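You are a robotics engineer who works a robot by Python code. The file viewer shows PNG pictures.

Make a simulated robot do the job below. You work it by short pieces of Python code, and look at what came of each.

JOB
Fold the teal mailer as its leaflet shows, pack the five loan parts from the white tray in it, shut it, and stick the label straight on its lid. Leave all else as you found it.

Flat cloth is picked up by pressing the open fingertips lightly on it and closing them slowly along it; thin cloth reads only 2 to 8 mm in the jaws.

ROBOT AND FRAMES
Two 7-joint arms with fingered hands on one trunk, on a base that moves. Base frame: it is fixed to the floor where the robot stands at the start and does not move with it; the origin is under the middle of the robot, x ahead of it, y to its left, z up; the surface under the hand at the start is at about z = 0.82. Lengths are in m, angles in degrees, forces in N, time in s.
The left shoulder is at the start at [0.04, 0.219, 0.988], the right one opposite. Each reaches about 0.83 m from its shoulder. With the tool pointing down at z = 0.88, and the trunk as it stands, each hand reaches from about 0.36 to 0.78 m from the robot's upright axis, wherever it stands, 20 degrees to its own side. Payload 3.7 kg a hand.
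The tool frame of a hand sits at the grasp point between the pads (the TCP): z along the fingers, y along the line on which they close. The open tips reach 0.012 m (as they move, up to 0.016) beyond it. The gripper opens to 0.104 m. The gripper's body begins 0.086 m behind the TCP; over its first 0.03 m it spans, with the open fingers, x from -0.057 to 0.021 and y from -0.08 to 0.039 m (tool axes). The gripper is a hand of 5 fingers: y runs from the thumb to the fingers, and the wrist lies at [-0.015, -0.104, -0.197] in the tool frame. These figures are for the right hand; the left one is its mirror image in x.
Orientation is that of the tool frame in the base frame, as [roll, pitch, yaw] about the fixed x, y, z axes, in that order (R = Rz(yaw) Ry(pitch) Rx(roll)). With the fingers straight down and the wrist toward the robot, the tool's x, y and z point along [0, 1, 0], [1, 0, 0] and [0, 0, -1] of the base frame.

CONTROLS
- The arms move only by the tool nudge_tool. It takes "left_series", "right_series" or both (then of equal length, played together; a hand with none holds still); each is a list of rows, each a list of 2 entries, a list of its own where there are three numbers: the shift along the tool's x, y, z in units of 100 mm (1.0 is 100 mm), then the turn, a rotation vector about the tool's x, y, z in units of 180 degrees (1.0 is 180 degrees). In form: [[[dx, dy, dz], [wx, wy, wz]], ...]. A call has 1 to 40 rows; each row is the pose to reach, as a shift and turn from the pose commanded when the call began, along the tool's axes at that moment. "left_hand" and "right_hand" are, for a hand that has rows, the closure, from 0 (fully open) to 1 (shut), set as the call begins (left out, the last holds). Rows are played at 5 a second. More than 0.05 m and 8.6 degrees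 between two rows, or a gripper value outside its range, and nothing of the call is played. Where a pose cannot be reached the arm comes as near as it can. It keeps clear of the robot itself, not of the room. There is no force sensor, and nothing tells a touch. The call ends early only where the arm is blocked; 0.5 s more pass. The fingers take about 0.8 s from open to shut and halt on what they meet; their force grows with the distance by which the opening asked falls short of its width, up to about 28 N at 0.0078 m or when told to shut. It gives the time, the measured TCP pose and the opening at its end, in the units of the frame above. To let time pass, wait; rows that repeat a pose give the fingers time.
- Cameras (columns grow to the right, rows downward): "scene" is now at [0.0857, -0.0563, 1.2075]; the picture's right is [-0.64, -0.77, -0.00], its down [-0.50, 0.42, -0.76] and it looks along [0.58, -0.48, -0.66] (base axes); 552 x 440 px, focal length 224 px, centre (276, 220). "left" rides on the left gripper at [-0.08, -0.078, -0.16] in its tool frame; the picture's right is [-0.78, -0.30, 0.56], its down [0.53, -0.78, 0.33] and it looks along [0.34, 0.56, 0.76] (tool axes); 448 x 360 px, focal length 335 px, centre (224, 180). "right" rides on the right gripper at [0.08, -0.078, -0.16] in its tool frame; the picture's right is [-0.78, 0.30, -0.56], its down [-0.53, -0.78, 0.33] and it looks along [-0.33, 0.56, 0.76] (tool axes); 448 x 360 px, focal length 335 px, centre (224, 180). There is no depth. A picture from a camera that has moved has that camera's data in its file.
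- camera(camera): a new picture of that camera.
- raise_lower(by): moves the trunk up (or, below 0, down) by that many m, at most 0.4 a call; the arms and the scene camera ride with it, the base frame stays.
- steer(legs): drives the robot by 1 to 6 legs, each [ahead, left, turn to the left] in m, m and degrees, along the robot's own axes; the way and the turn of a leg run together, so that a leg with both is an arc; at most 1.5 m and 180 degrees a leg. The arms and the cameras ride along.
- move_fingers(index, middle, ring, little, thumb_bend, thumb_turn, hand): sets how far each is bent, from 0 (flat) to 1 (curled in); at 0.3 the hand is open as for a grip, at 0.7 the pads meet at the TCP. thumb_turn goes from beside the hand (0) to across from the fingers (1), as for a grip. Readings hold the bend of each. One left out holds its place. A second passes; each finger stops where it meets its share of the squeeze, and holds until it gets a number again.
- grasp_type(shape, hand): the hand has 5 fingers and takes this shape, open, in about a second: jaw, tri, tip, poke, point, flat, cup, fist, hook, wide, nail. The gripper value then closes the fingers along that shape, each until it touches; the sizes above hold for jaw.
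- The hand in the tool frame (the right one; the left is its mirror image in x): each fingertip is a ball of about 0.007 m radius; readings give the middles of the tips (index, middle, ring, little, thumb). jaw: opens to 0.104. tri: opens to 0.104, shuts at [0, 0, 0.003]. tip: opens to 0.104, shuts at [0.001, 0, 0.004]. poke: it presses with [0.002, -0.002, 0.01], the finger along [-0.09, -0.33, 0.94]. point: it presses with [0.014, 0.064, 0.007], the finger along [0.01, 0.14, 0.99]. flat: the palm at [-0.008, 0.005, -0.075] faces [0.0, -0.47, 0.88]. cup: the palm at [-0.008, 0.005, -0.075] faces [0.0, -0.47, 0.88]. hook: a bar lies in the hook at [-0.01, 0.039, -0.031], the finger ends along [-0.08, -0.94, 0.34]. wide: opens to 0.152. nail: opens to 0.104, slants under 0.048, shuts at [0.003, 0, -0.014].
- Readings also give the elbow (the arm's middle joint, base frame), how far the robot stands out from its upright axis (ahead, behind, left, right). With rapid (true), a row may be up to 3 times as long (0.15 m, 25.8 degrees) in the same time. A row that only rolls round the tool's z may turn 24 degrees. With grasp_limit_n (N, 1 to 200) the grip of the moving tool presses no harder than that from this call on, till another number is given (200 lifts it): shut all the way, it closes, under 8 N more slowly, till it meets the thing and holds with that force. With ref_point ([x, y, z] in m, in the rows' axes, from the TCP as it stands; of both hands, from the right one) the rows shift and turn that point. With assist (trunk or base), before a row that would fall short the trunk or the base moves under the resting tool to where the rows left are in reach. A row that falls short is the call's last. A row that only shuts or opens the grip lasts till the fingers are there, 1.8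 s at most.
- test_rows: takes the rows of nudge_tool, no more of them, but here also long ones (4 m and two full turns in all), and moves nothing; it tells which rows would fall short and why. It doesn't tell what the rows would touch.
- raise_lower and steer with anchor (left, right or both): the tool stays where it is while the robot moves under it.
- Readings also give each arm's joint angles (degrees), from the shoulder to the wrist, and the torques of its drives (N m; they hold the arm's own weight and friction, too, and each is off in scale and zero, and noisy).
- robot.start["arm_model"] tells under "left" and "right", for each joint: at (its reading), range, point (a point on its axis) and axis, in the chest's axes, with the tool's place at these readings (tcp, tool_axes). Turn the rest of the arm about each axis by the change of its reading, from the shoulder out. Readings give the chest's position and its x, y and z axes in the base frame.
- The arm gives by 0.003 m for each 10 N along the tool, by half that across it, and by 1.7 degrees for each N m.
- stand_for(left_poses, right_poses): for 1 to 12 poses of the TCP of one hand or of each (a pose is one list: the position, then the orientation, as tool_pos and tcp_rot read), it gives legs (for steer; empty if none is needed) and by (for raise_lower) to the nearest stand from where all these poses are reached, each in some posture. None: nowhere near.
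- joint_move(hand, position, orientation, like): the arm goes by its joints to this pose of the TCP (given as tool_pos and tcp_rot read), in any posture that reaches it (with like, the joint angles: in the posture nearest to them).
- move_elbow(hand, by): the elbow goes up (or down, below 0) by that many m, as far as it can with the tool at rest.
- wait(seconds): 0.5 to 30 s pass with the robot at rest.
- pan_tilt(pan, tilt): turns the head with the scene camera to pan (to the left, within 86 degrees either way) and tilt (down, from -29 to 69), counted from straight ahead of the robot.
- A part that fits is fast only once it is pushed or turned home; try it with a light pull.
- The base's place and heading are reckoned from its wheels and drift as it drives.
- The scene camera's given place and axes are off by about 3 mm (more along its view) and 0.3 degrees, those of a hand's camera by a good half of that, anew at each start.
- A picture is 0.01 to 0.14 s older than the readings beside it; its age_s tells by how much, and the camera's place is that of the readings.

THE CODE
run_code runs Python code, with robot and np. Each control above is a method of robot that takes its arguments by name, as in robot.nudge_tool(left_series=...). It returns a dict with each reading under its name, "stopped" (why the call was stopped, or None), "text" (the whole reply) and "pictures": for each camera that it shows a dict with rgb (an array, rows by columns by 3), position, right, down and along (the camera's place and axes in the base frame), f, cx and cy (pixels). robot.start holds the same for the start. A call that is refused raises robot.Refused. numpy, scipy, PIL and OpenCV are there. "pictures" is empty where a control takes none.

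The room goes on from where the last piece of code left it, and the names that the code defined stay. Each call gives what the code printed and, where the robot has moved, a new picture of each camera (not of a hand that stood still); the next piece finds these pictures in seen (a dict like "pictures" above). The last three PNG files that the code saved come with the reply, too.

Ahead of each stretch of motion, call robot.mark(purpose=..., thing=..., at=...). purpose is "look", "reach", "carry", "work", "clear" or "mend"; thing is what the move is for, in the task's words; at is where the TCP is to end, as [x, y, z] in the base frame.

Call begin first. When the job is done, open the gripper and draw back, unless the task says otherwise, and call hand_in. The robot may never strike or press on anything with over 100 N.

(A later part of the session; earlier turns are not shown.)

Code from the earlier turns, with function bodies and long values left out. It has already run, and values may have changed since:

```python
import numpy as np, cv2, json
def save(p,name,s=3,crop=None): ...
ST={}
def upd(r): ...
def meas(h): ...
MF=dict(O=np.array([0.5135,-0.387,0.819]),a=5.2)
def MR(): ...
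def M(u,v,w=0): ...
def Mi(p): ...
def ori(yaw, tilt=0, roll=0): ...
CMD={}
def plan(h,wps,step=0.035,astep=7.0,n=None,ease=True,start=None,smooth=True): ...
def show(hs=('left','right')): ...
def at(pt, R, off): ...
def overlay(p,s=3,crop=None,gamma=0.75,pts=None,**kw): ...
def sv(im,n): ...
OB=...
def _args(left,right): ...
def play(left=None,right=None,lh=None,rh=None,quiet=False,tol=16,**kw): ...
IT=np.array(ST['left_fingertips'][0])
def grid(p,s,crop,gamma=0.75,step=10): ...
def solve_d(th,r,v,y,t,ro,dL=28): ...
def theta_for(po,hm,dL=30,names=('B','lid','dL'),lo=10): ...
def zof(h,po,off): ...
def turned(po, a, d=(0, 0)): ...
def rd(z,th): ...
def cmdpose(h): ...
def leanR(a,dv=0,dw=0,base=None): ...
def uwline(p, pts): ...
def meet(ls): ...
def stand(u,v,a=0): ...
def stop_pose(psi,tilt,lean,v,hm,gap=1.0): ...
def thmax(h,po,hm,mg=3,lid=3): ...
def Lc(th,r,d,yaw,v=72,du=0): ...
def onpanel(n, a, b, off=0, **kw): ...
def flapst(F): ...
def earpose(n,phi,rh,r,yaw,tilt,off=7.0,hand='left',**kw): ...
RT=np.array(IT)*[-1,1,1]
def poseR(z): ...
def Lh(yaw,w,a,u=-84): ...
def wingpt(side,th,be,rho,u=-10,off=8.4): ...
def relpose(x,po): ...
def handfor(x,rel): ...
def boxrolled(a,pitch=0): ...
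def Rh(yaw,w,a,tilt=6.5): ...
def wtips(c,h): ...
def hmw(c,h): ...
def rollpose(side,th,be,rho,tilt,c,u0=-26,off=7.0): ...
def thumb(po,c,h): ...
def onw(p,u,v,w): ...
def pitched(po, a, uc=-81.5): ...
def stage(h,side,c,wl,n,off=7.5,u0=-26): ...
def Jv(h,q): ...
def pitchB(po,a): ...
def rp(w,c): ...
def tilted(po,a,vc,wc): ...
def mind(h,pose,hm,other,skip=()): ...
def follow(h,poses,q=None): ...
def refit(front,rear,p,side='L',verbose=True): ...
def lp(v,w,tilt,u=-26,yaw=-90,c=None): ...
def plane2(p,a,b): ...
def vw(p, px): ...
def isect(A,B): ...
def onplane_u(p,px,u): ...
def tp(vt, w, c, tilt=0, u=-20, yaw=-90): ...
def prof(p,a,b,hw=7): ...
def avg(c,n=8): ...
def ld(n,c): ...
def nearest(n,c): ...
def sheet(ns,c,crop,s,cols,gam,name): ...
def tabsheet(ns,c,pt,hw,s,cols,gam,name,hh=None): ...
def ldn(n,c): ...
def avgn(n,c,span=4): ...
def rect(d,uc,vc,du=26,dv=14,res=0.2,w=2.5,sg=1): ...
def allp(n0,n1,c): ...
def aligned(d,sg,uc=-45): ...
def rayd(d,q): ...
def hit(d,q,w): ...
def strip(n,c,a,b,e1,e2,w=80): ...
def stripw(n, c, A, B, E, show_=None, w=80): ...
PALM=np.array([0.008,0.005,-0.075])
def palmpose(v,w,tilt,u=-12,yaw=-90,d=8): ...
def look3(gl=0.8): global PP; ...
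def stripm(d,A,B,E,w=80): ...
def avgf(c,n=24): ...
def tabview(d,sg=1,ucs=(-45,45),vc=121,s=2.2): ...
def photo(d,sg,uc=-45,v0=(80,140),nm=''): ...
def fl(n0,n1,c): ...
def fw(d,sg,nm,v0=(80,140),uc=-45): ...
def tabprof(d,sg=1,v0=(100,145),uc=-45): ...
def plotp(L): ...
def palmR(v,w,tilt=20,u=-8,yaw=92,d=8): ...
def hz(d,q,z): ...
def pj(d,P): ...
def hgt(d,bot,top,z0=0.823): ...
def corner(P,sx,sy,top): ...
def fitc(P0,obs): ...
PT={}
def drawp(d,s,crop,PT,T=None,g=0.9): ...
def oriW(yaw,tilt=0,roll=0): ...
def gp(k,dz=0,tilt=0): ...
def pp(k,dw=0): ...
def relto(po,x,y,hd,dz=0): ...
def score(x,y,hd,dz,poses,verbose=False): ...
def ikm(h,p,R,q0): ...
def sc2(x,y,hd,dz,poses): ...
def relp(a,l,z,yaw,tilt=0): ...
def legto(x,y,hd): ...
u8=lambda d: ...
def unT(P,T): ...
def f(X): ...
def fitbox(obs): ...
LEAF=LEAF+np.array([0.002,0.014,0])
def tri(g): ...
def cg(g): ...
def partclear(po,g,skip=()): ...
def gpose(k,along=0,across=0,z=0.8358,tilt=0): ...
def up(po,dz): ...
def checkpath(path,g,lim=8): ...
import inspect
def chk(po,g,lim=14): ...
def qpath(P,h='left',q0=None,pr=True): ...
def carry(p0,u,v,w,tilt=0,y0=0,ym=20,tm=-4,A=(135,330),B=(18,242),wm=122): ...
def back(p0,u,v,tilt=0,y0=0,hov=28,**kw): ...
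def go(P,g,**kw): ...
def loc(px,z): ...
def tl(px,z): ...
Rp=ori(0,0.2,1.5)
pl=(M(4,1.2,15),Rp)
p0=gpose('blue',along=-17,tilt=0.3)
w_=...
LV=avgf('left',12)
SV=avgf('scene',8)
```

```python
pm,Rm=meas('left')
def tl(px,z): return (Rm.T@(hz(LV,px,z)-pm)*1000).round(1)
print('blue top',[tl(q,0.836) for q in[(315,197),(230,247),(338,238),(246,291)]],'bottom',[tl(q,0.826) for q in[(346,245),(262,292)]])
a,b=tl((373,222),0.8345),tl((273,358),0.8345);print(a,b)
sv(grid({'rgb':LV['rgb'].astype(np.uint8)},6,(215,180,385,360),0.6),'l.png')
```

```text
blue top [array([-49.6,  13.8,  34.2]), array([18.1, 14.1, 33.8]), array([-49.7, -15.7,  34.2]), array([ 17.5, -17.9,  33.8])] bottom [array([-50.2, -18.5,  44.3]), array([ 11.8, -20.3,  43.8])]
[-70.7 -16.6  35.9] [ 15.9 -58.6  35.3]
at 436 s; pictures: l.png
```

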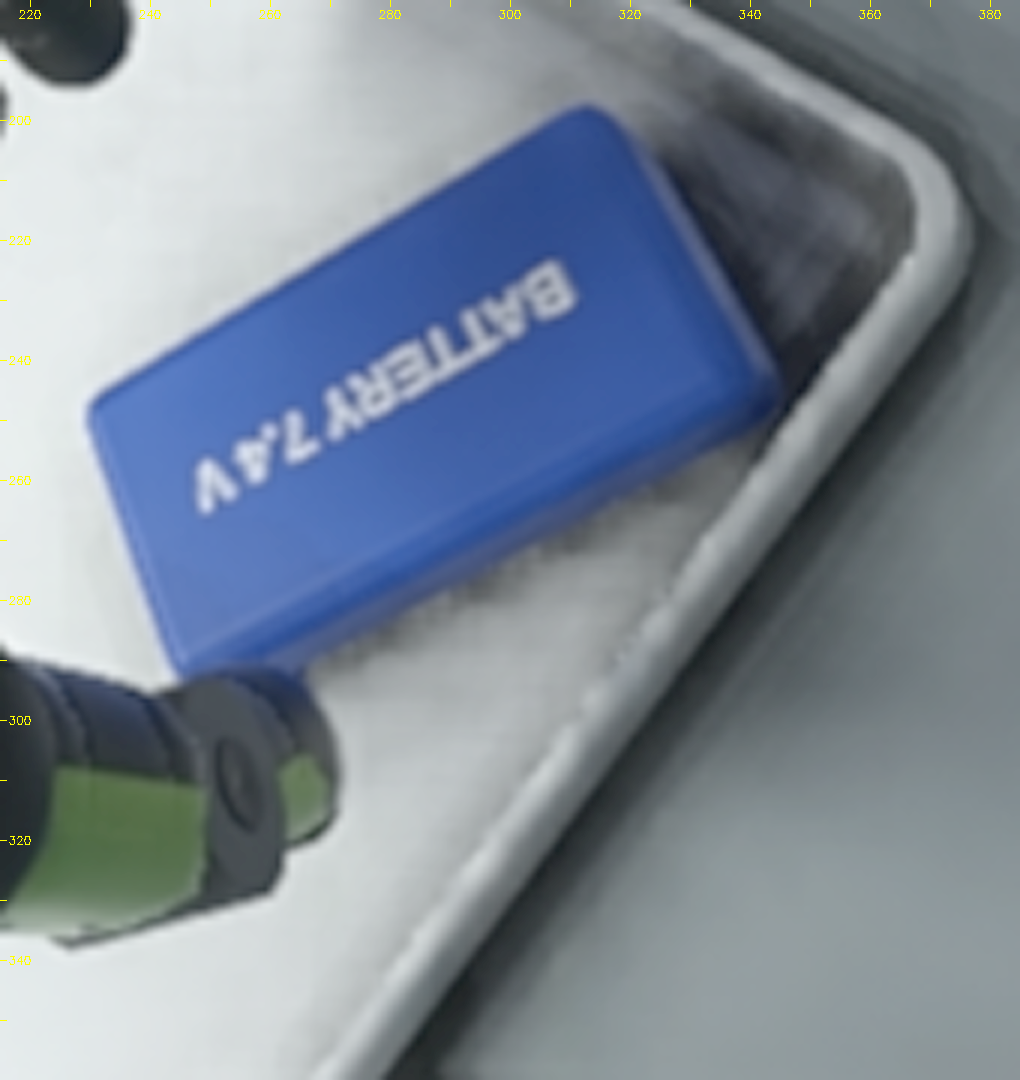

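```python
c=pm+Rm@[-0.005,-0.002,0];c[2]=0.8358
p0=(c,oriW(37,0.3))
play(left=plan('left',[up(p0,22),p0],n=4),lh=cg(47))
r=play(left=[p0],lh=1.0,grasp_limit_n=12)
print(ST['left_fingertips'],ST['left_bend'])
LV=avgf('left',6);save(((LV['rgb']/255)**0.6*255).astype(np.uint8),'l.png',4,(130,110,370,340))
```

```text
left M [354.3 367.7  16.4] err [-0.2 -0.2  0.6] aerr 0.4 gap 0.0457 q [97.1, 59.5, -120.4, 79.9, 59.7, -74.3, 108.3] tq [10.36, -0.25, 6.2, 0.42, -0.45, -0.13, -0.22]
left M [353.3 366.7  17. ] err [-1.2 -1.2  1.2] aerr 0.5 gap 0.0302 q [97.1, 59.6, -120.4, 80.0, 59.8, -74.3, 108.3] tq [10.23, 0.18, 5.94, -0.36, -0.55, -0.22, -0.24]
[[-0.009, 0.0221, 0.0048], [0.0091, 0.0217, 0.004], [0.0249, -0.0075, -0.0553], [0.0361, -0.0081, -0.0616], [0.0005, -0.0251, 0.0048]] [0.58, 0.58, 0.95, 0.96, 0.58, 1.0]
at 438 s; pictures: scene, left, l.png
```

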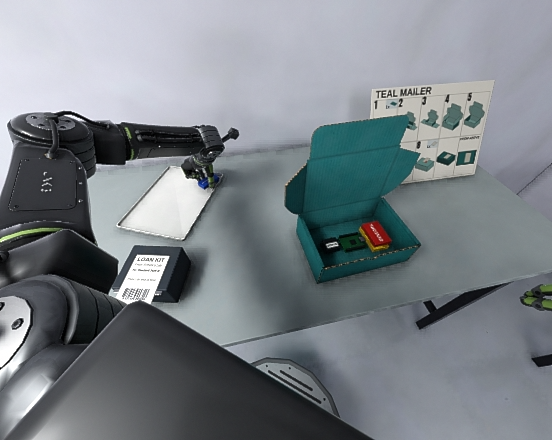

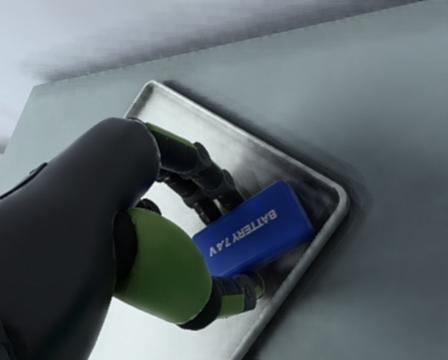

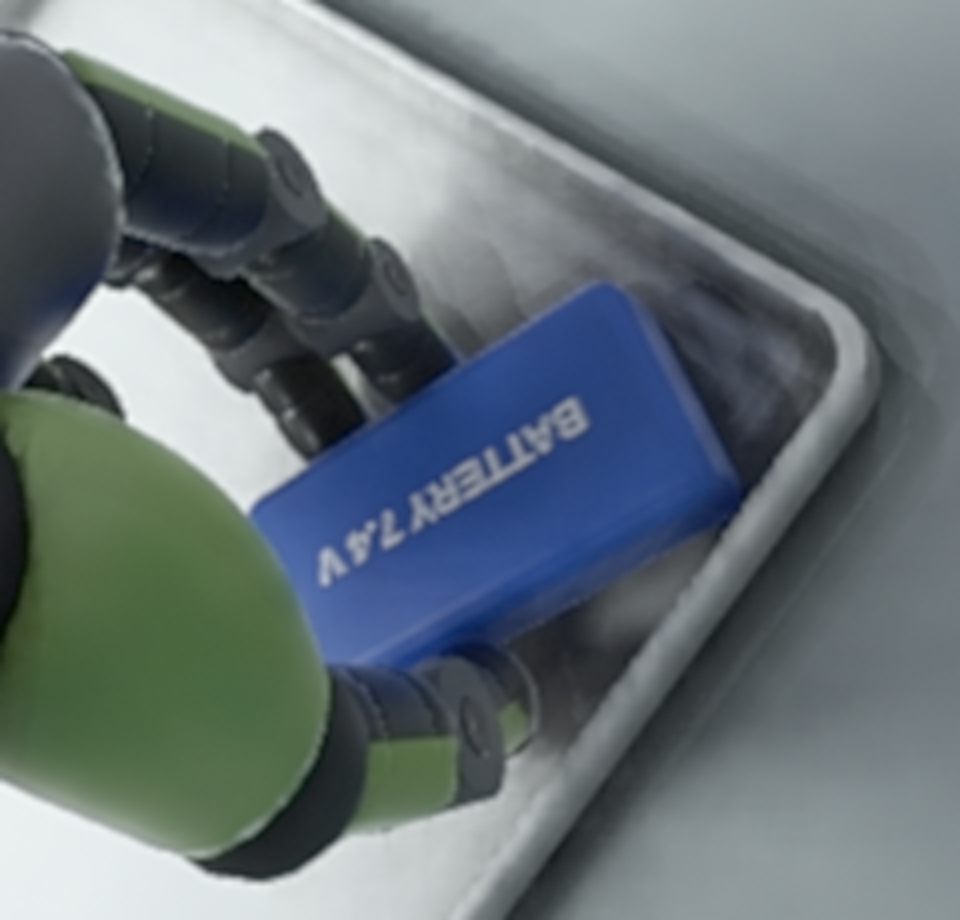

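```python
tg=(4,-53,42.3)
robot.mark(purpose='carry',thing='loan part: battery',at=M(*tg).round(4).tolist())
Rp=ori(0,0.3)
w_=[(p0[0]+[0,0.002,0.022],p0[1]),(p0[0]+[-0.016,-0.004,0.064],oriW(36,0.3)),(M(170,315,112),ori(27,-2)),(M(18,242,124),ori(21,-3)),(M(-35,155,124),ori(14,-1)),(M(-20,40,116),ori(3,0)),(M(1,-47,98),Rp),(M(4,-53,70),Rp),(M(*tg),Rp)]
P=plan('left',w_);P=P[:-1]+[up(P[-1],8),P[-1]]
go(P,34)
LV=avgf('left',6);save(((LV['rgb']/255)**0.6*255).astype(np.uint8),'l.png',2)
```

```text
27 q4max 137 q6min -108 q7max 159 err 0 every row is in reach
left M [  5.6 -53.3  43.5] err [ 1.6 -0.3  1.2] aerr 0.2 gap 0.03 q [89.1, -1.5, -102.8, 76.4, 59.7, -96.0, 120.5] tq [12.64, 1.02, 6.2, 1.02, -0.63, -0.21, -0.14]
at 444 s; pictures: scene, left, l.png
```

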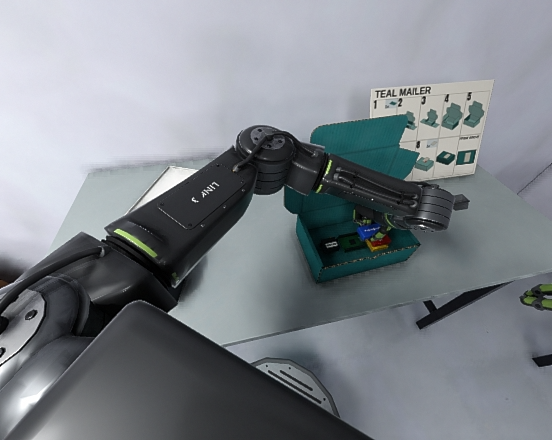

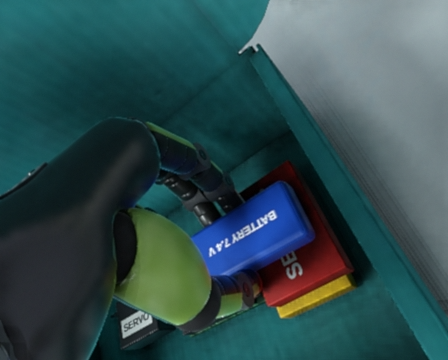

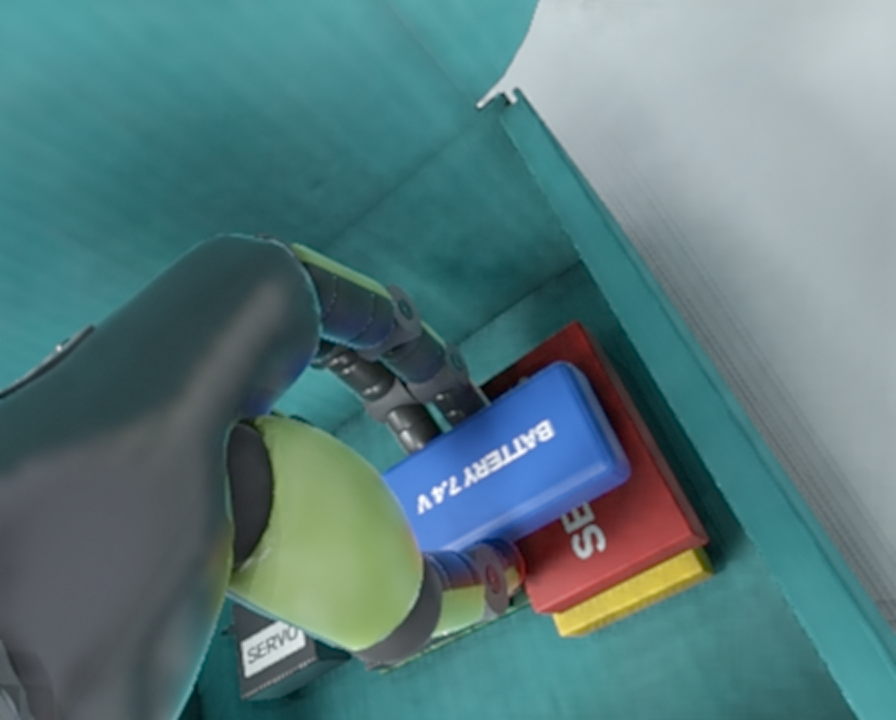

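```python
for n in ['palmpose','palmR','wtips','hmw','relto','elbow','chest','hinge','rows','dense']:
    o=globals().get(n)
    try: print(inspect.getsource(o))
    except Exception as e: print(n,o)
print(PALM,IT,RT)
print(ST['right_fingertips'],ST['right_bend'],ST['stands out'],ST['robot x, y, heading'])
print(meas('right'),ST['right_joint angles'])
print(LEAF,[Mi(x).round(0) for x in LEAF]);print(OB)
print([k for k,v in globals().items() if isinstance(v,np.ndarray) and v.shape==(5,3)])
```

```text
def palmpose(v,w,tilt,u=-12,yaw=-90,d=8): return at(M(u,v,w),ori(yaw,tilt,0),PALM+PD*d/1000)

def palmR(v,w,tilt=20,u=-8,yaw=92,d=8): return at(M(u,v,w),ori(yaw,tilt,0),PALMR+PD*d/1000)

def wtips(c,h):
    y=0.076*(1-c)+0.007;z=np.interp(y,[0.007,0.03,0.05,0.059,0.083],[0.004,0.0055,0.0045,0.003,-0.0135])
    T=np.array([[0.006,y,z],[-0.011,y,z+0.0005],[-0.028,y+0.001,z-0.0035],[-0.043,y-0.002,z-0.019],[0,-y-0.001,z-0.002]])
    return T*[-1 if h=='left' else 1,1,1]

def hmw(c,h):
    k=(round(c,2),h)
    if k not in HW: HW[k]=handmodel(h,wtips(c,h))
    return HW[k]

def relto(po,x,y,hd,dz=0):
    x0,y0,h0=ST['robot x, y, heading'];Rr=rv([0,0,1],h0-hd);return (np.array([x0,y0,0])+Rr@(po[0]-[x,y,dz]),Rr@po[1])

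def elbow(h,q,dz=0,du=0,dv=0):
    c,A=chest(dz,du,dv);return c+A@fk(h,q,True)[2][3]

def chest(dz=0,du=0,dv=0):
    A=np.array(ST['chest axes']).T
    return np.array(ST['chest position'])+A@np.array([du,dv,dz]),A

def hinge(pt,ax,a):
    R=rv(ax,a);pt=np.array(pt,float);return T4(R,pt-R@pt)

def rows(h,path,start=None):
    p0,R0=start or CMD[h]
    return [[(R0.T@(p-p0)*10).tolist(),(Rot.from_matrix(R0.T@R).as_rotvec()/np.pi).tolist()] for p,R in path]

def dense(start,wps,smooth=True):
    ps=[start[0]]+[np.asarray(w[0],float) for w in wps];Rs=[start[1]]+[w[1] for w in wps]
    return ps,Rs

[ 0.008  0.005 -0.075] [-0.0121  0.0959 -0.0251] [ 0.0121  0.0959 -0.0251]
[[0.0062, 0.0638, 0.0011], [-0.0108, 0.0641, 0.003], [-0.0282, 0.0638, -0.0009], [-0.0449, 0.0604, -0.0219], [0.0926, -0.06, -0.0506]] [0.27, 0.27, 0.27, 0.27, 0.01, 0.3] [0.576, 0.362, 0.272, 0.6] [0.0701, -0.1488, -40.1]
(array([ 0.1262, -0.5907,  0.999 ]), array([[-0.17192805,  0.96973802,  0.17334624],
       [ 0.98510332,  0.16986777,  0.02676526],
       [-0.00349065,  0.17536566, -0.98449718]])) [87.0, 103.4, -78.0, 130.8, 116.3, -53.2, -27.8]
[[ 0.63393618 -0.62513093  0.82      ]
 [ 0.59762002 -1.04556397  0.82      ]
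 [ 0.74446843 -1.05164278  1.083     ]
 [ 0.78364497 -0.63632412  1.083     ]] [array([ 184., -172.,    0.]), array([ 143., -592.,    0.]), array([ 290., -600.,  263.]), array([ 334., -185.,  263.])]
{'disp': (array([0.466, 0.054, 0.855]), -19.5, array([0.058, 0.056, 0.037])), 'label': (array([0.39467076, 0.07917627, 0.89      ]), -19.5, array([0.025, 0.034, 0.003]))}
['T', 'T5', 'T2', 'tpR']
at 444 s; pictures: none, as the robot has not moved
```

```python
FD=np.array([0.07,0.75,0.66]);FD/=np.linalg.norm(FD)
def fpose(h,u,v,w,yaw,tilt,roll=0,back=0):
    g=np.array([1 if h=='right' else -1,1,1]);return at(M(u,v,w),ori(yaw,tilt,roll),(RT-FD*back/1000)*g)
def keyposes():
    K=[]
    K+=[('right','A0',fpose('right',84,-30,318,15,22,back=25)),('right','A1',fpose('right',12,-30,236,15,22,back=25))]
    K+=[('left','lA0',fpose('left',84,30,318,-25,22,back=25)),('left','lA1',fpose('left',12,30,236,-25,22,back=25))]
    for h,g in(('left',1),('right',-1)):
        K+=[(h,'B0',fpose(h,80 if g<0 else 48,190*g,180,-22*g,10,back=25)),(h,'B1',fpose(h,42,118*g,185,-40*g,10)),(h,'B2',fpose(h,-33,117*g,104,-45*g,5))]
    K+=[('right','C0',fpose('right',-92,40,172,20,0)),('right','C1',fpose('right',-76,40,100,20,5)),('right','D',fpose('right',-60,0,90,15,-10)),('left','stop',fpose('left',91,55,52,-88,0))]
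    return K
Q0={'left':np.array([90,60,-90,100,80,-70,20.]),'right':np.array([90,60,-90,100,80,-70,20.])}
def sc3(x,y,hd,dz,K):
    o=[]
    for h,nm,po in K:
        p,R=relto(po,x,y,hd,dz);q,e,m,j=ikm(h,p,R,Q0[h]);o.append('%s%s %.0f(j%d)%s'%(h[0],nm,m,j,'E%.0f'%e if e>1 else ''))
    return ' '.join(o)
K=keyposes()
for x,y,hd,dz in[(-0.03,-0.47,0,0),(-0.07,-0.47,0,0),(-0.10,-0.47,0,0),(-0.07,-0.45,-10,0),(-0.07,-0.45,-10,-0.08),(-0.07,-0.47,0,-0.08),(-0.07,-0.47,0,0.08),(-0.07,-0.40,-12,0),(-0.04,-0.47,0,0.08)]:
    print((x,y,hd,dz),sc3(x,y,hd,dz,K))
```

```text
(-0.03, -0.47, 0, 0) rA0 25(j4) rA1 9(j4) llA0 24(j4) llA1 7(j4) lB0 19(j4) lB1 22(j4) lB2 13(j4) rB0 25(j4) rB1 22(j4) rB2 13(j4) rC0 4(j4) rC1 5(j4) rD 11(j4) lstop 44(j6)
(-0.07, -0.47, 0, 0) rA0 34(j4) rA1 16(j4) llA0 33(j4) llA1 15(j4) lB0 27(j4) lB1 31(j4) lB2 21(j4) rB0 35(j4) rB1 31(j4) rB2 21(j4) rC0 10(j4) rC1 11(j4) rD 18(j4) lstop 29(j4)
(-0.1, -0.47, 0, 0) rA0 40(j4) rA1 22(j4) llA0 40(j4) llA1 22(j4) lB0 34(j4) lB1 38(j4) lB2 28(j4) rB0 42(j4) rB1 38(j4) rB2 28(j4) rC0 15(j4) rC1 16(j4) rD 24(j4) lstop 6(j4)E11
(-0.07, -0.45, -10, 0) rA0 41(j4) rA1 23(j4) llA0 25(j4) llA1 8(j4) lB0 19(j4) lB1 22(j4) lB2 13(j4) rB0 45(j4) rB1 41(j4) rB2 30(j4) rC0 15(j4) rC1 16(j4) rD 24(j4) lstop 45(j6)
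(-0.07, -0.45, -10, -0.08) rA0 46(j2) rA1 25(j4) llA0 32(j4) llA1 10(j4) lB0 20(j4) lB1 25(j4) lB2 12(j4) rB0 46(j4) rB1 43(j4) rB2 29(j4) rC0 19(j4) rC1 14(j4) rD 25(j4) lstop 40(j6)
(-0.07, -0.47, 0, -0.08) rA0 39(j4) rA1 18(j4) llA0 39(j4) llA1 17(j4) lB0 29(j4) lB1 33(j4) lB2 20(j4) rB0 36(j4) rB1 34(j4) rB2 20(j4) rC0 14(j4) rC1 10(j4) rD 19(j4) lstop 35(j6)
(-0.07, -0.47, 0, 0.08) rA0 32(j4) rA1 19(j4) llA0 31(j4) llA1 18(j4) lB0 30(j4) lB1 33(j4) lB2 26(j4) rB0 37(j4) rB1 33(j4) rB2 26(j4) rC0 11(j4) rC1 17(j4) rD 21(j4) lstop 6(j4)E3
(-0.07, -0.4, -12, 0) rA0 41(j4) rA1 22(j4) llA0 27(j4) llA1 10(j4) lB0 15(j4) lB1 19(j4) lB2 10(j4) rB0 50(j4) rB1 46(j4) rB2 35(j4) rC0 11(j4) rC1 12(j4) rD 21(j4) lstop 48(j6)
(-0.04, -0.47, 0, 0.08) rA0 25(j4) rA1 13(j4) llA0 24(j4) llA1 12(j4) lB0 24(j4) lB1 26(j4) lB2 20(j4) rB0 30(j4) rB1 26(j4) rB2 20(j4) rC0 6(j4) rC1 13(j4) rD 16(j4) lstop 38(j4)
at 444 s; pictures: none, as the robot has not moved
```

```python
STAND=(-0.08,-0.46,-3.0)
rdy=fpose('left',-35,310,215,-24,12)
rd0=relto(rdy,*STAND)
print(Mi(rd0[0]).round(0))
w_=[(M(4,-53,70),Rp),(M(1,-47,98),Rp),(M(-22,45,118),ori(3,0)),(M(-38,158,135),ori(12,0)),(M(20,255,165),ori(8,0)),(M(110,315,192),ori(-22,4)),rd0]
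P=plan('left',w_,astep=7.5)
Q=qpath(P,pr=False);print(Q[:,3].round(0),Q[:,7].round(0));checkpath(P,50,15)
print(robot.test_rows(**_args(P,None))['text'])
print(legto(*STAND))
```

```text
[173. 343. 171.]
[ 77.  79.  83.  91. 100. 107. 114. 120. 126. 132. 137. 141. 143. 143. 143. 143. 143. 141. 139. 136. 133. 130. 127. 124.] [0. 0. 0. 0. 0. 0. 0. 0. 0. 0. 0. 0. 1. 6. 7. 5. 1. 0. 0. 0. 0. 0. 0. 0.]
left hand would fall short: row 14, 15, 16, 17 (row 14: joint 4 at its end (1 is at the shoulder); short by 0.014 m and 4.0 degrees; another posture of the arm reaches the last pose; with assist the robot looks for a place from which the rows are in reach)
left fingertips at the last pose, as now bent (base frame): [[0.621, -0.132, 0.991], [0.636, -0.124, 0.992], [0.63, -0.081, 1.053], [0.639, -0.074, 1.058], [0.606, -0.089, 0.983]]
[np.float64(-0.0257), np.float64(-0.3507), 37.1]
at 444 s; pictures: scene
```

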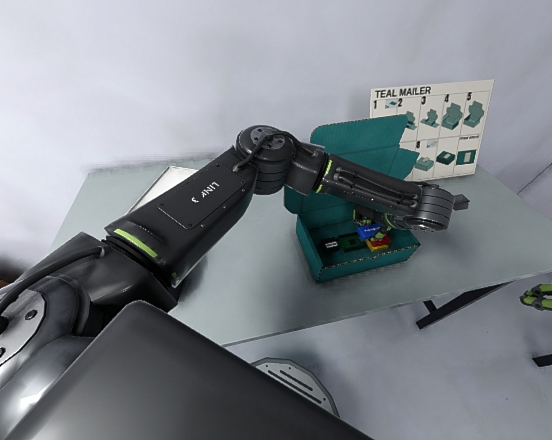

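```python
w_=[(M(4,-53,70),Rp),(M(1,-47,98),Rp),(M(-22,45,116),ori(3,0)),(M(-35,155,126),ori(13,-1)),(M(22,243,135),ori(17,-3)),(M(125,300,155),ori(-12,0)),rd0]
P=plan('left',w_,astep=7.5)
t=robot.test_rows(**_args(P,None))['text'];print(t);checkpath(P,50,15)
if 'every row' in t:
    robot.mark(purpose='clear',thing='loan part: battery',at=rd0[0].round(4).tolist())
    play(left=[CMD['left']],lh=cg(46),quiet=True)
    play(left=P)
    SV=avgf('scene',12);sv(overlay({**SV,'rgb':SV['rgb'].astype(np.uint8)},4,(260,100,460,300),0.6),'s.png')
```

```text
every row is in reach
left fingertips at the last pose, as now bent (base frame): [[0.621, -0.132, 0.991], [0.636, -0.124, 0.992], [0.63, -0.081, 1.053], [0.639, -0.074, 1.058], [0.606, -0.089, 0.983]]
left M [173.3 342.9 172.7] err [ 0.1 -0.1  2.2] aerr 0.3 gap 0.0461 q [131.4, 105.0, -117.6, 124.0, 87.9, -56.9, 1.2] tq [2.54, -6.49, 7.13, 1.21, 0.07, 0.97, -0.17]
at 451 s; pictures: scene, left, s.png
```

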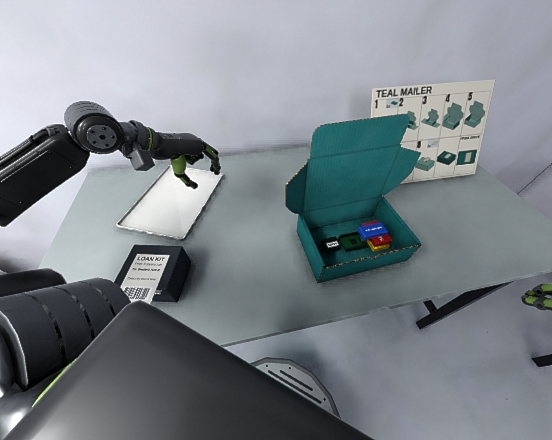

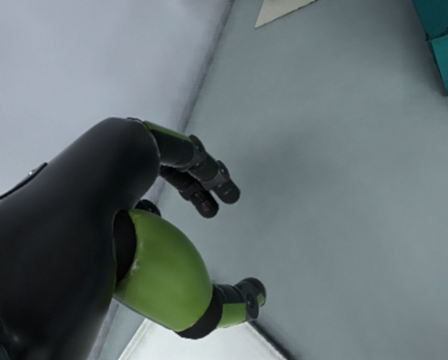

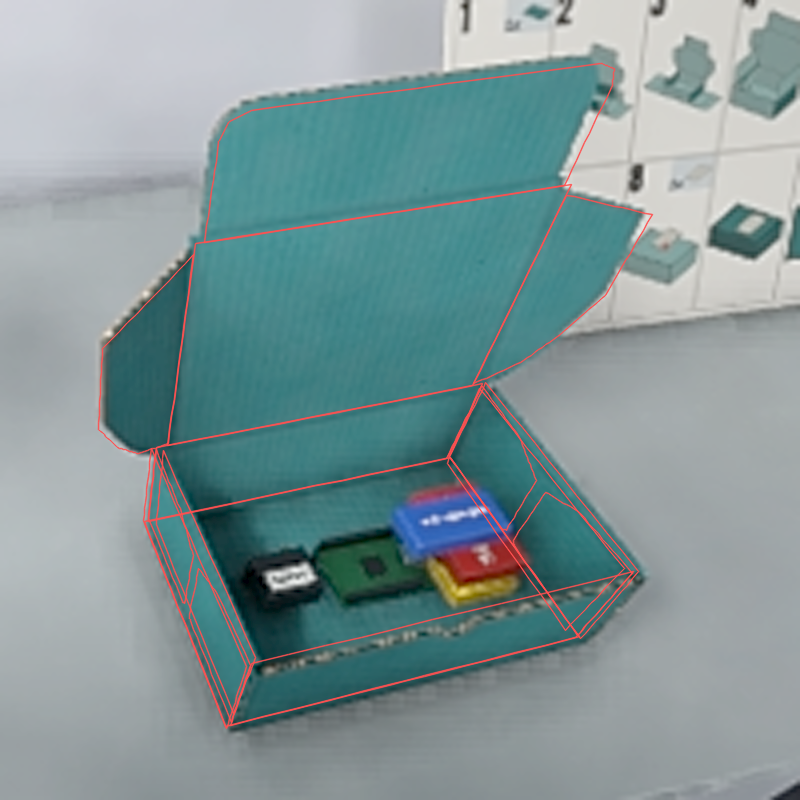

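```python
SVlab=avgf('scene',30)
sv(grid({'rgb':SVlab['rgb'].astype(np.uint8)},10,(105,235,200,315),0.6),'s.png')
MFold=dict(MF);MFold['O']=MF['O'].copy()
for q in [(139.5,255),(168.5,254),(153,300),(118,300)]: print(hz(SVlab,q,0.891).round(4))
```

```text
[0.4964 0.0627 0.891 ]
[ 0.4831 -0.0022  0.891 ]
[0.3786 0.0217 0.891 ]
[0.3956 0.09   0.891 ]
at 451 s; pictures: s.png
```

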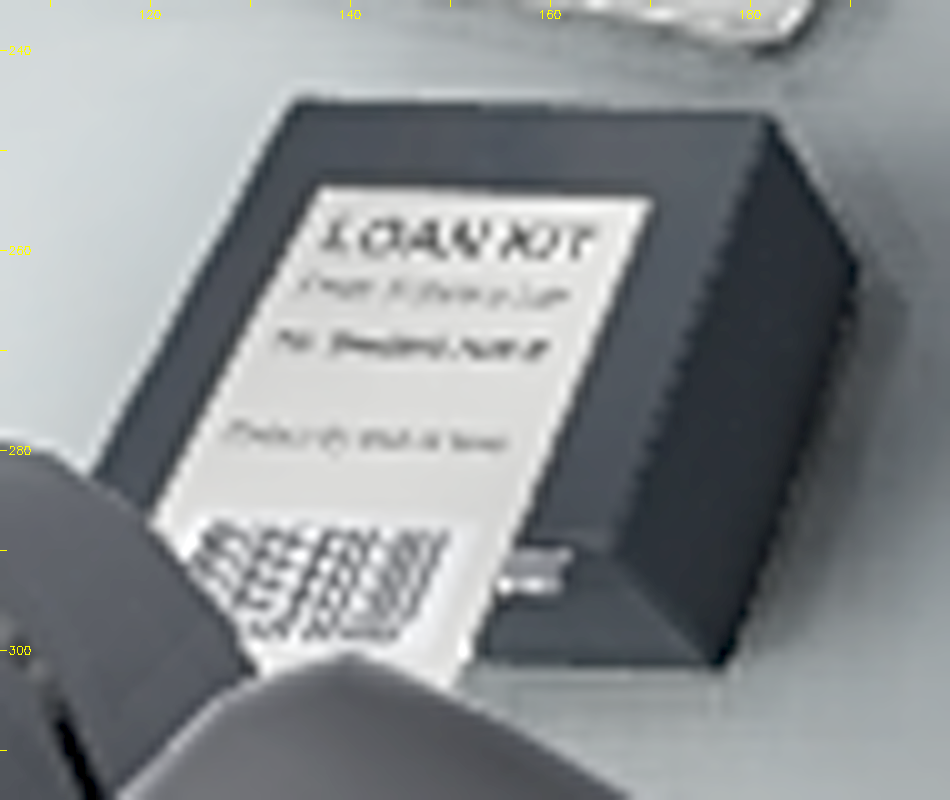

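```python
robot.mark(purpose='reach',thing="mailer's lid flaps",at=rdy[0].round(4).tolist())
upd(robot.move_fingers(hand='right',index=0,middle=0,ring=1,little=1,thumb_bend=0.3,thumb_turn=1.0))
upd(robot.move_fingers(hand='left',index=0,middle=0,ring=1,little=1,thumb_bend=0.3,thumb_turn=1.0))
r=upd(robot.steer(legs=[[float(x) for x in legto(*STAND)]]));print(r['stopped'],ST['robot x, y, heading'])
upd(robot.pan_tilt(pan=3,tilt=38))
for h in('left','right'): CMD[h]=cmdpose(h);print(h,ST[h+'_fingertips'],ST[h+'_bend'])
show()
def scn(n=12):
    d=avgf('scene',n);return d
SV=scn();sv(overlay({**SV,'rgb':SV['rgb'].astype(np.uint8)},4,(170,100,390,320),0.6),'s.png');print(SV['cx'],SV['cy'])
```

```text
None [-0.0855, -0.4587, -4.0]
left [[-0.0125, 0.0982, -0.0265], [0.0112, 0.1059, -0.0196], [0.0254, -0.0098, -0.0618], [0.0364, -0.0109, -0.0668], [0.0001, -0.0597, 0.0027]] [0.0, 0.0, 1.0, 1.0, 0.3, 0.97]
right [[0.0116, 0.0963, -0.0251], [-0.011, 0.1058, -0.0187], [-0.0238, -0.0103, -0.0625], [-0.0353, -0.0099, -0.0676], [0.0003, -0.0603, 0.0009]] [0.0, 0.0, 1.0, 1.0, 0.3, 0.97]
left M [-106.   351.5  170.3] err [-1.   0.5 -0.5] aerr 0.3 gap 0.1454 q [131.2, 104.9, -117.8, 124.0, 87.6, -56.6, 1.5] tq [3.06, -6.52, 7.43, 1.51, -0.02, 0.94, -0.16]
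right M [-227.2 -323.8  179.2] err [ 0.1  0.7 -0.4] aerr 0.3 gap 0.1435 q [87.1, 103.4, -77.8, 130.4, 116.6, -53.6, -28.0] tq [3.09, -0.06, 6.21, -1.01, 0.29, 0.92, 0.03]
276.0 220.0
at 458 s; pictures: scene, right, left, s.png
```

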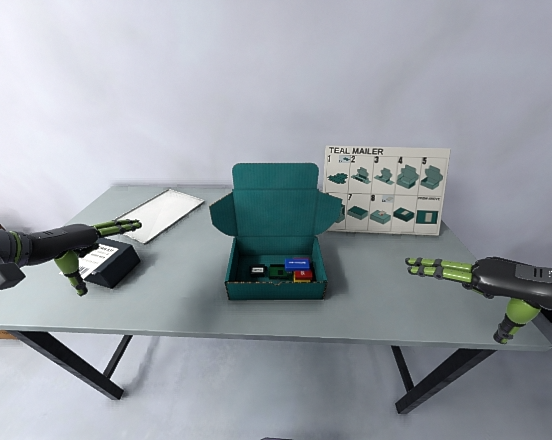

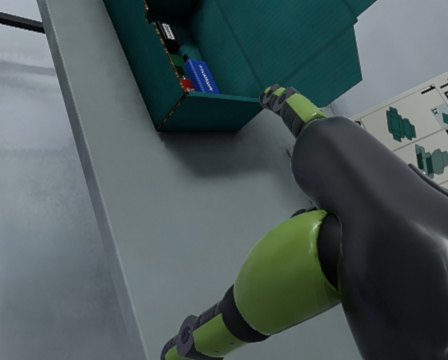

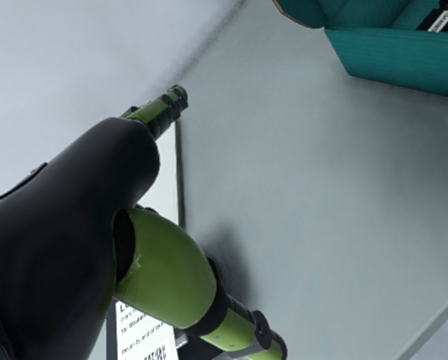

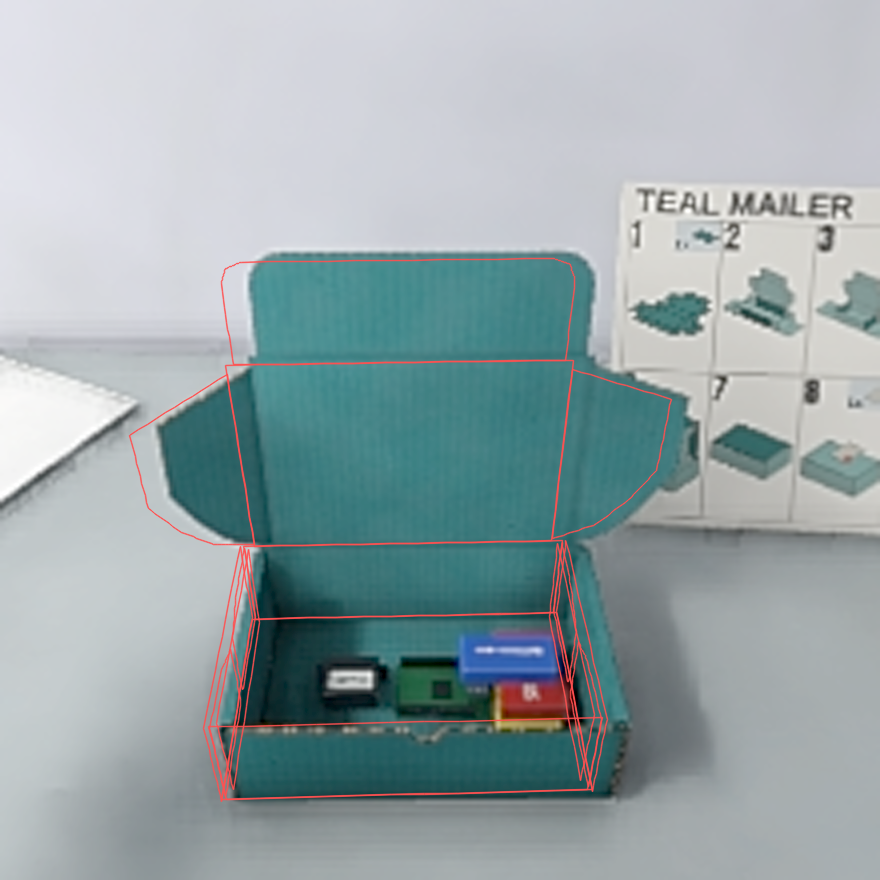

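```python
RV=avgf('right',16);LV=avgf('left',16)
u8_=lambda d:{**d,'rgb':d['rgb'].astype(np.uint8)}
sv(grid(u8_(RV),4,(120,0,380,150),0.5),'r.png');sv(grid(u8_(LV),6,(265,0,448,120),0.5),'l.png');sv(grid(u8_(SV),7,(200,150,350,310),0.6),'s.png')
```

```text
at 458 s; pictures: r.png, l.png, s.png
```

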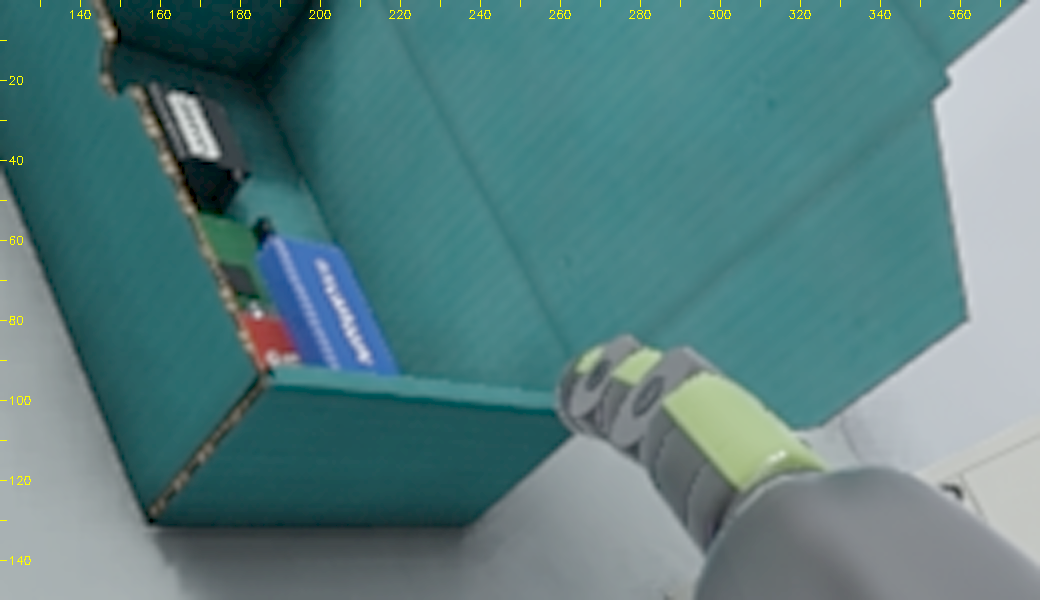

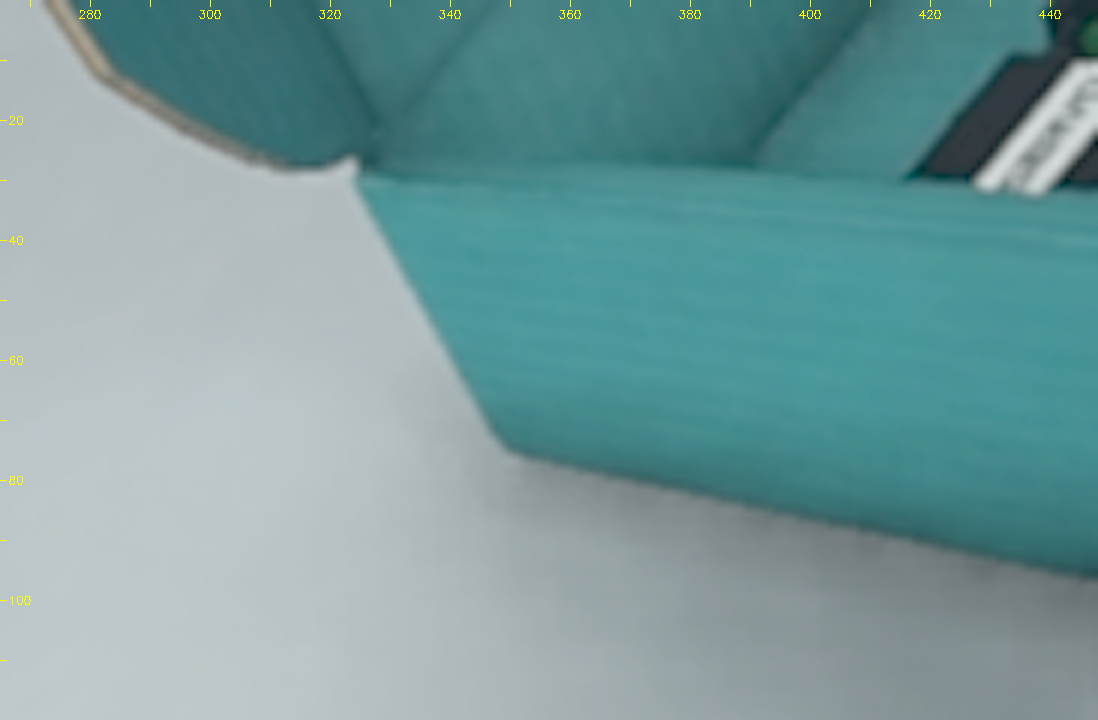

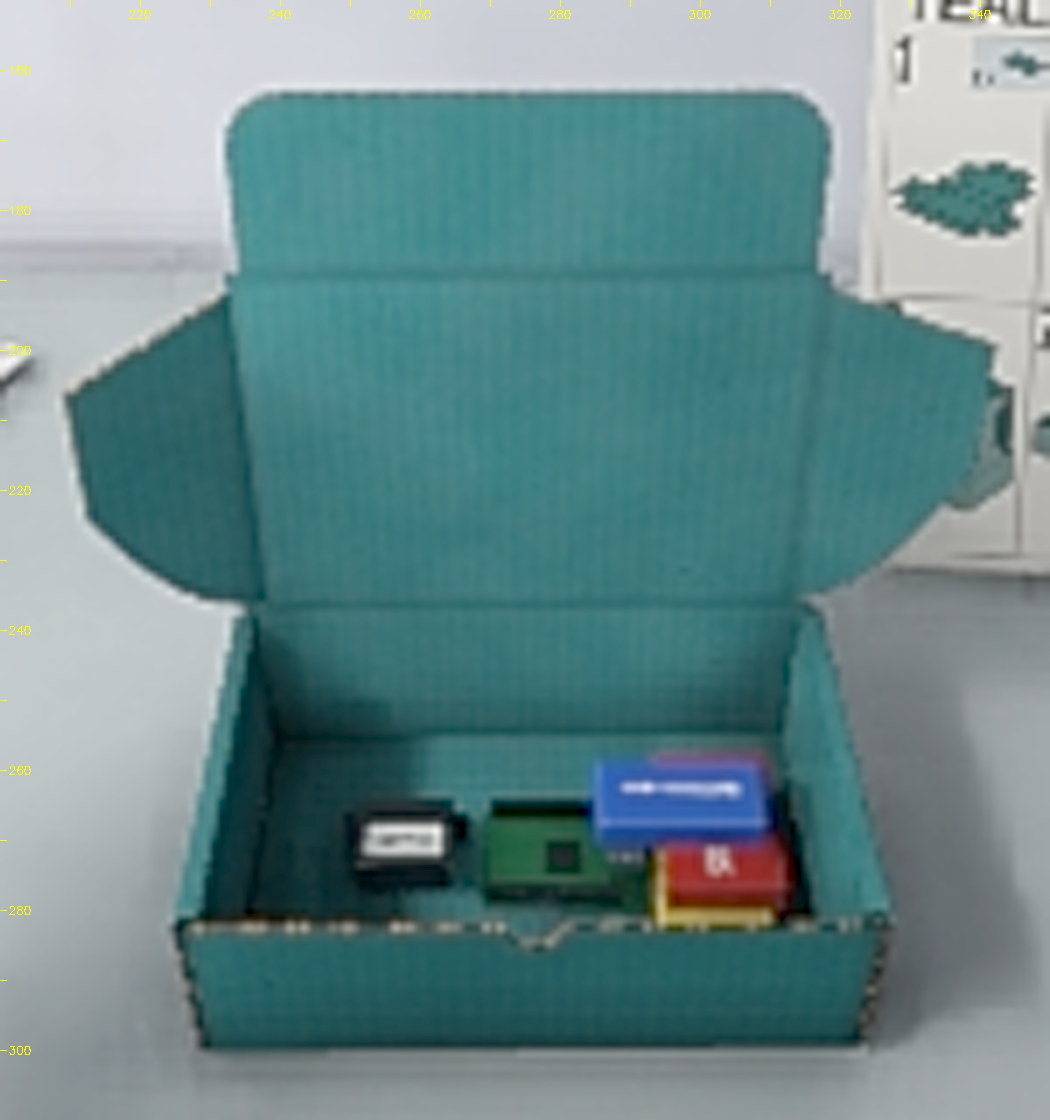

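```python
def sc_(d): return {**d,'cx':d['cx']+2.2,'cy':d['cy']-0.3}
SVc=sc_(SV)
obs=[(RV,(-83,-125.4,0),(157.5,131.5)),(RV,(83,-125.4,0),(237,131.5)),(RV,(-83,-125.4,79.5),(188.5,96.5)),(LV,(83,125.4,0),(349.5,75.5)),(LV,(83,125.4,79.5),(324,30.5)),
 (SVc,(-83,125.4,0),(228.3,299.7)),(SVc,(-83,-125.4,0),(324,299.4)),(SVc,(-83,125.4,79.5),(224.7,282)),(SVc,(-83,-125.4,79.5),(327.5,281.5))]
X=fitbox(obs);fitbox(obs[:5]);fitbox(obs[5:])
MF['O']=np.array([X[0],X[1],0.82]);MF['a']=X[2]
def tri2(L):
    A=np.zeros((3,3));b=np.zeros(3)
    for d,q in L:
        r=rayd(d,q);r=r/np.linalg.norm(r);Pm=np.eye(3)-np.outer(r,r);A+=Pm;b+=Pm@d['position']
    p=np.linalg.solve(A,b);return Mi(p).round(1),[(pj(d,p)-q).round(1) for d,q in L]
print('dR top corner',tri2([(RV,(362.2,80)),(SVc,(342,199.3))]))
print('lid corner',tri2([(RV,(357.5,21)),(SVc,(318.8,189.2))]))
def onu(d,q,u):
    r=rayd(d,q);o=Mi(d['position']);rr=MR().T@r;return (o+rr*(u-o[0])/rr[0]).round(1)
for q in[(276,163),(276,189),(276,236.3),(232.3,172),(318.8,172),(232,189.2),(318.8,189.2)]: print(q,onu(SVc,q,80.5))
for q in[(357.5,21),(362.2,80),(325,106),(353,25)]: print(q,onu(RV,q,80))
sv(overlay(u8_(RV),2,None,0.5),'r.png');sv(overlay(u8_(LV),2,None,0.5),'l.png');sv(overlay(u8_(SVc),6,(200,150,350,310),0.6),'s.png')
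```

```text
[ 0.4468 -0.4645  0.0745] [-1.   0.3  0.2 -0.2 -0.9 -1.2 -0.4  0.8 -0.  -0.2  2.1  0.3  0.1 -0.9  1.4 -0.4  0.7 -1.5]
[ 0.4472 -0.4651  0.2469] [-0.3  0.8  0.6 -0.1 -0.1 -0.6 -0.2  0.6  0.1 -0.4]
[ 0.4446 -0.4626 -0.7032] [ 0.9  0.5 -0.8  0.4  0.2 -0.3 -0.3 -0.2]
dR top corner (array([  92.5, -182. ,  205. ]), [array([-2.6,  0.3]), array([ 0.6, -1. ])])
lid corner (array([  92.7, -114.4,  237.3]), [array([-2.5,  0.5]), array([ 0.5, -1. ])])
(276, 163) [ 80.5   0.2 314.3]
(276, 189) [ 80.5   0.6 243.1]
(276, 236.3) [80.5  1.6 78.6]
(232.3, 172) [ 80.5 107.1 291.8]
(318.8, 172) [  80.5 -105.1  290. ]
(232, 189.2) [ 80.5 113.9 243.7]
(318.8, 189.2) [  80.5 -110.6  241.4]
(357.5, 21) [  80.  -122.5  242.2]
(362.2, 80) [  80.  -188.   211.1]
(325, 106) [  80.  -185.8  154.1]
(353, 25) [  80.  -122.5  235.7]
at 458 s; pictures: r.png, l.png, s.png
```

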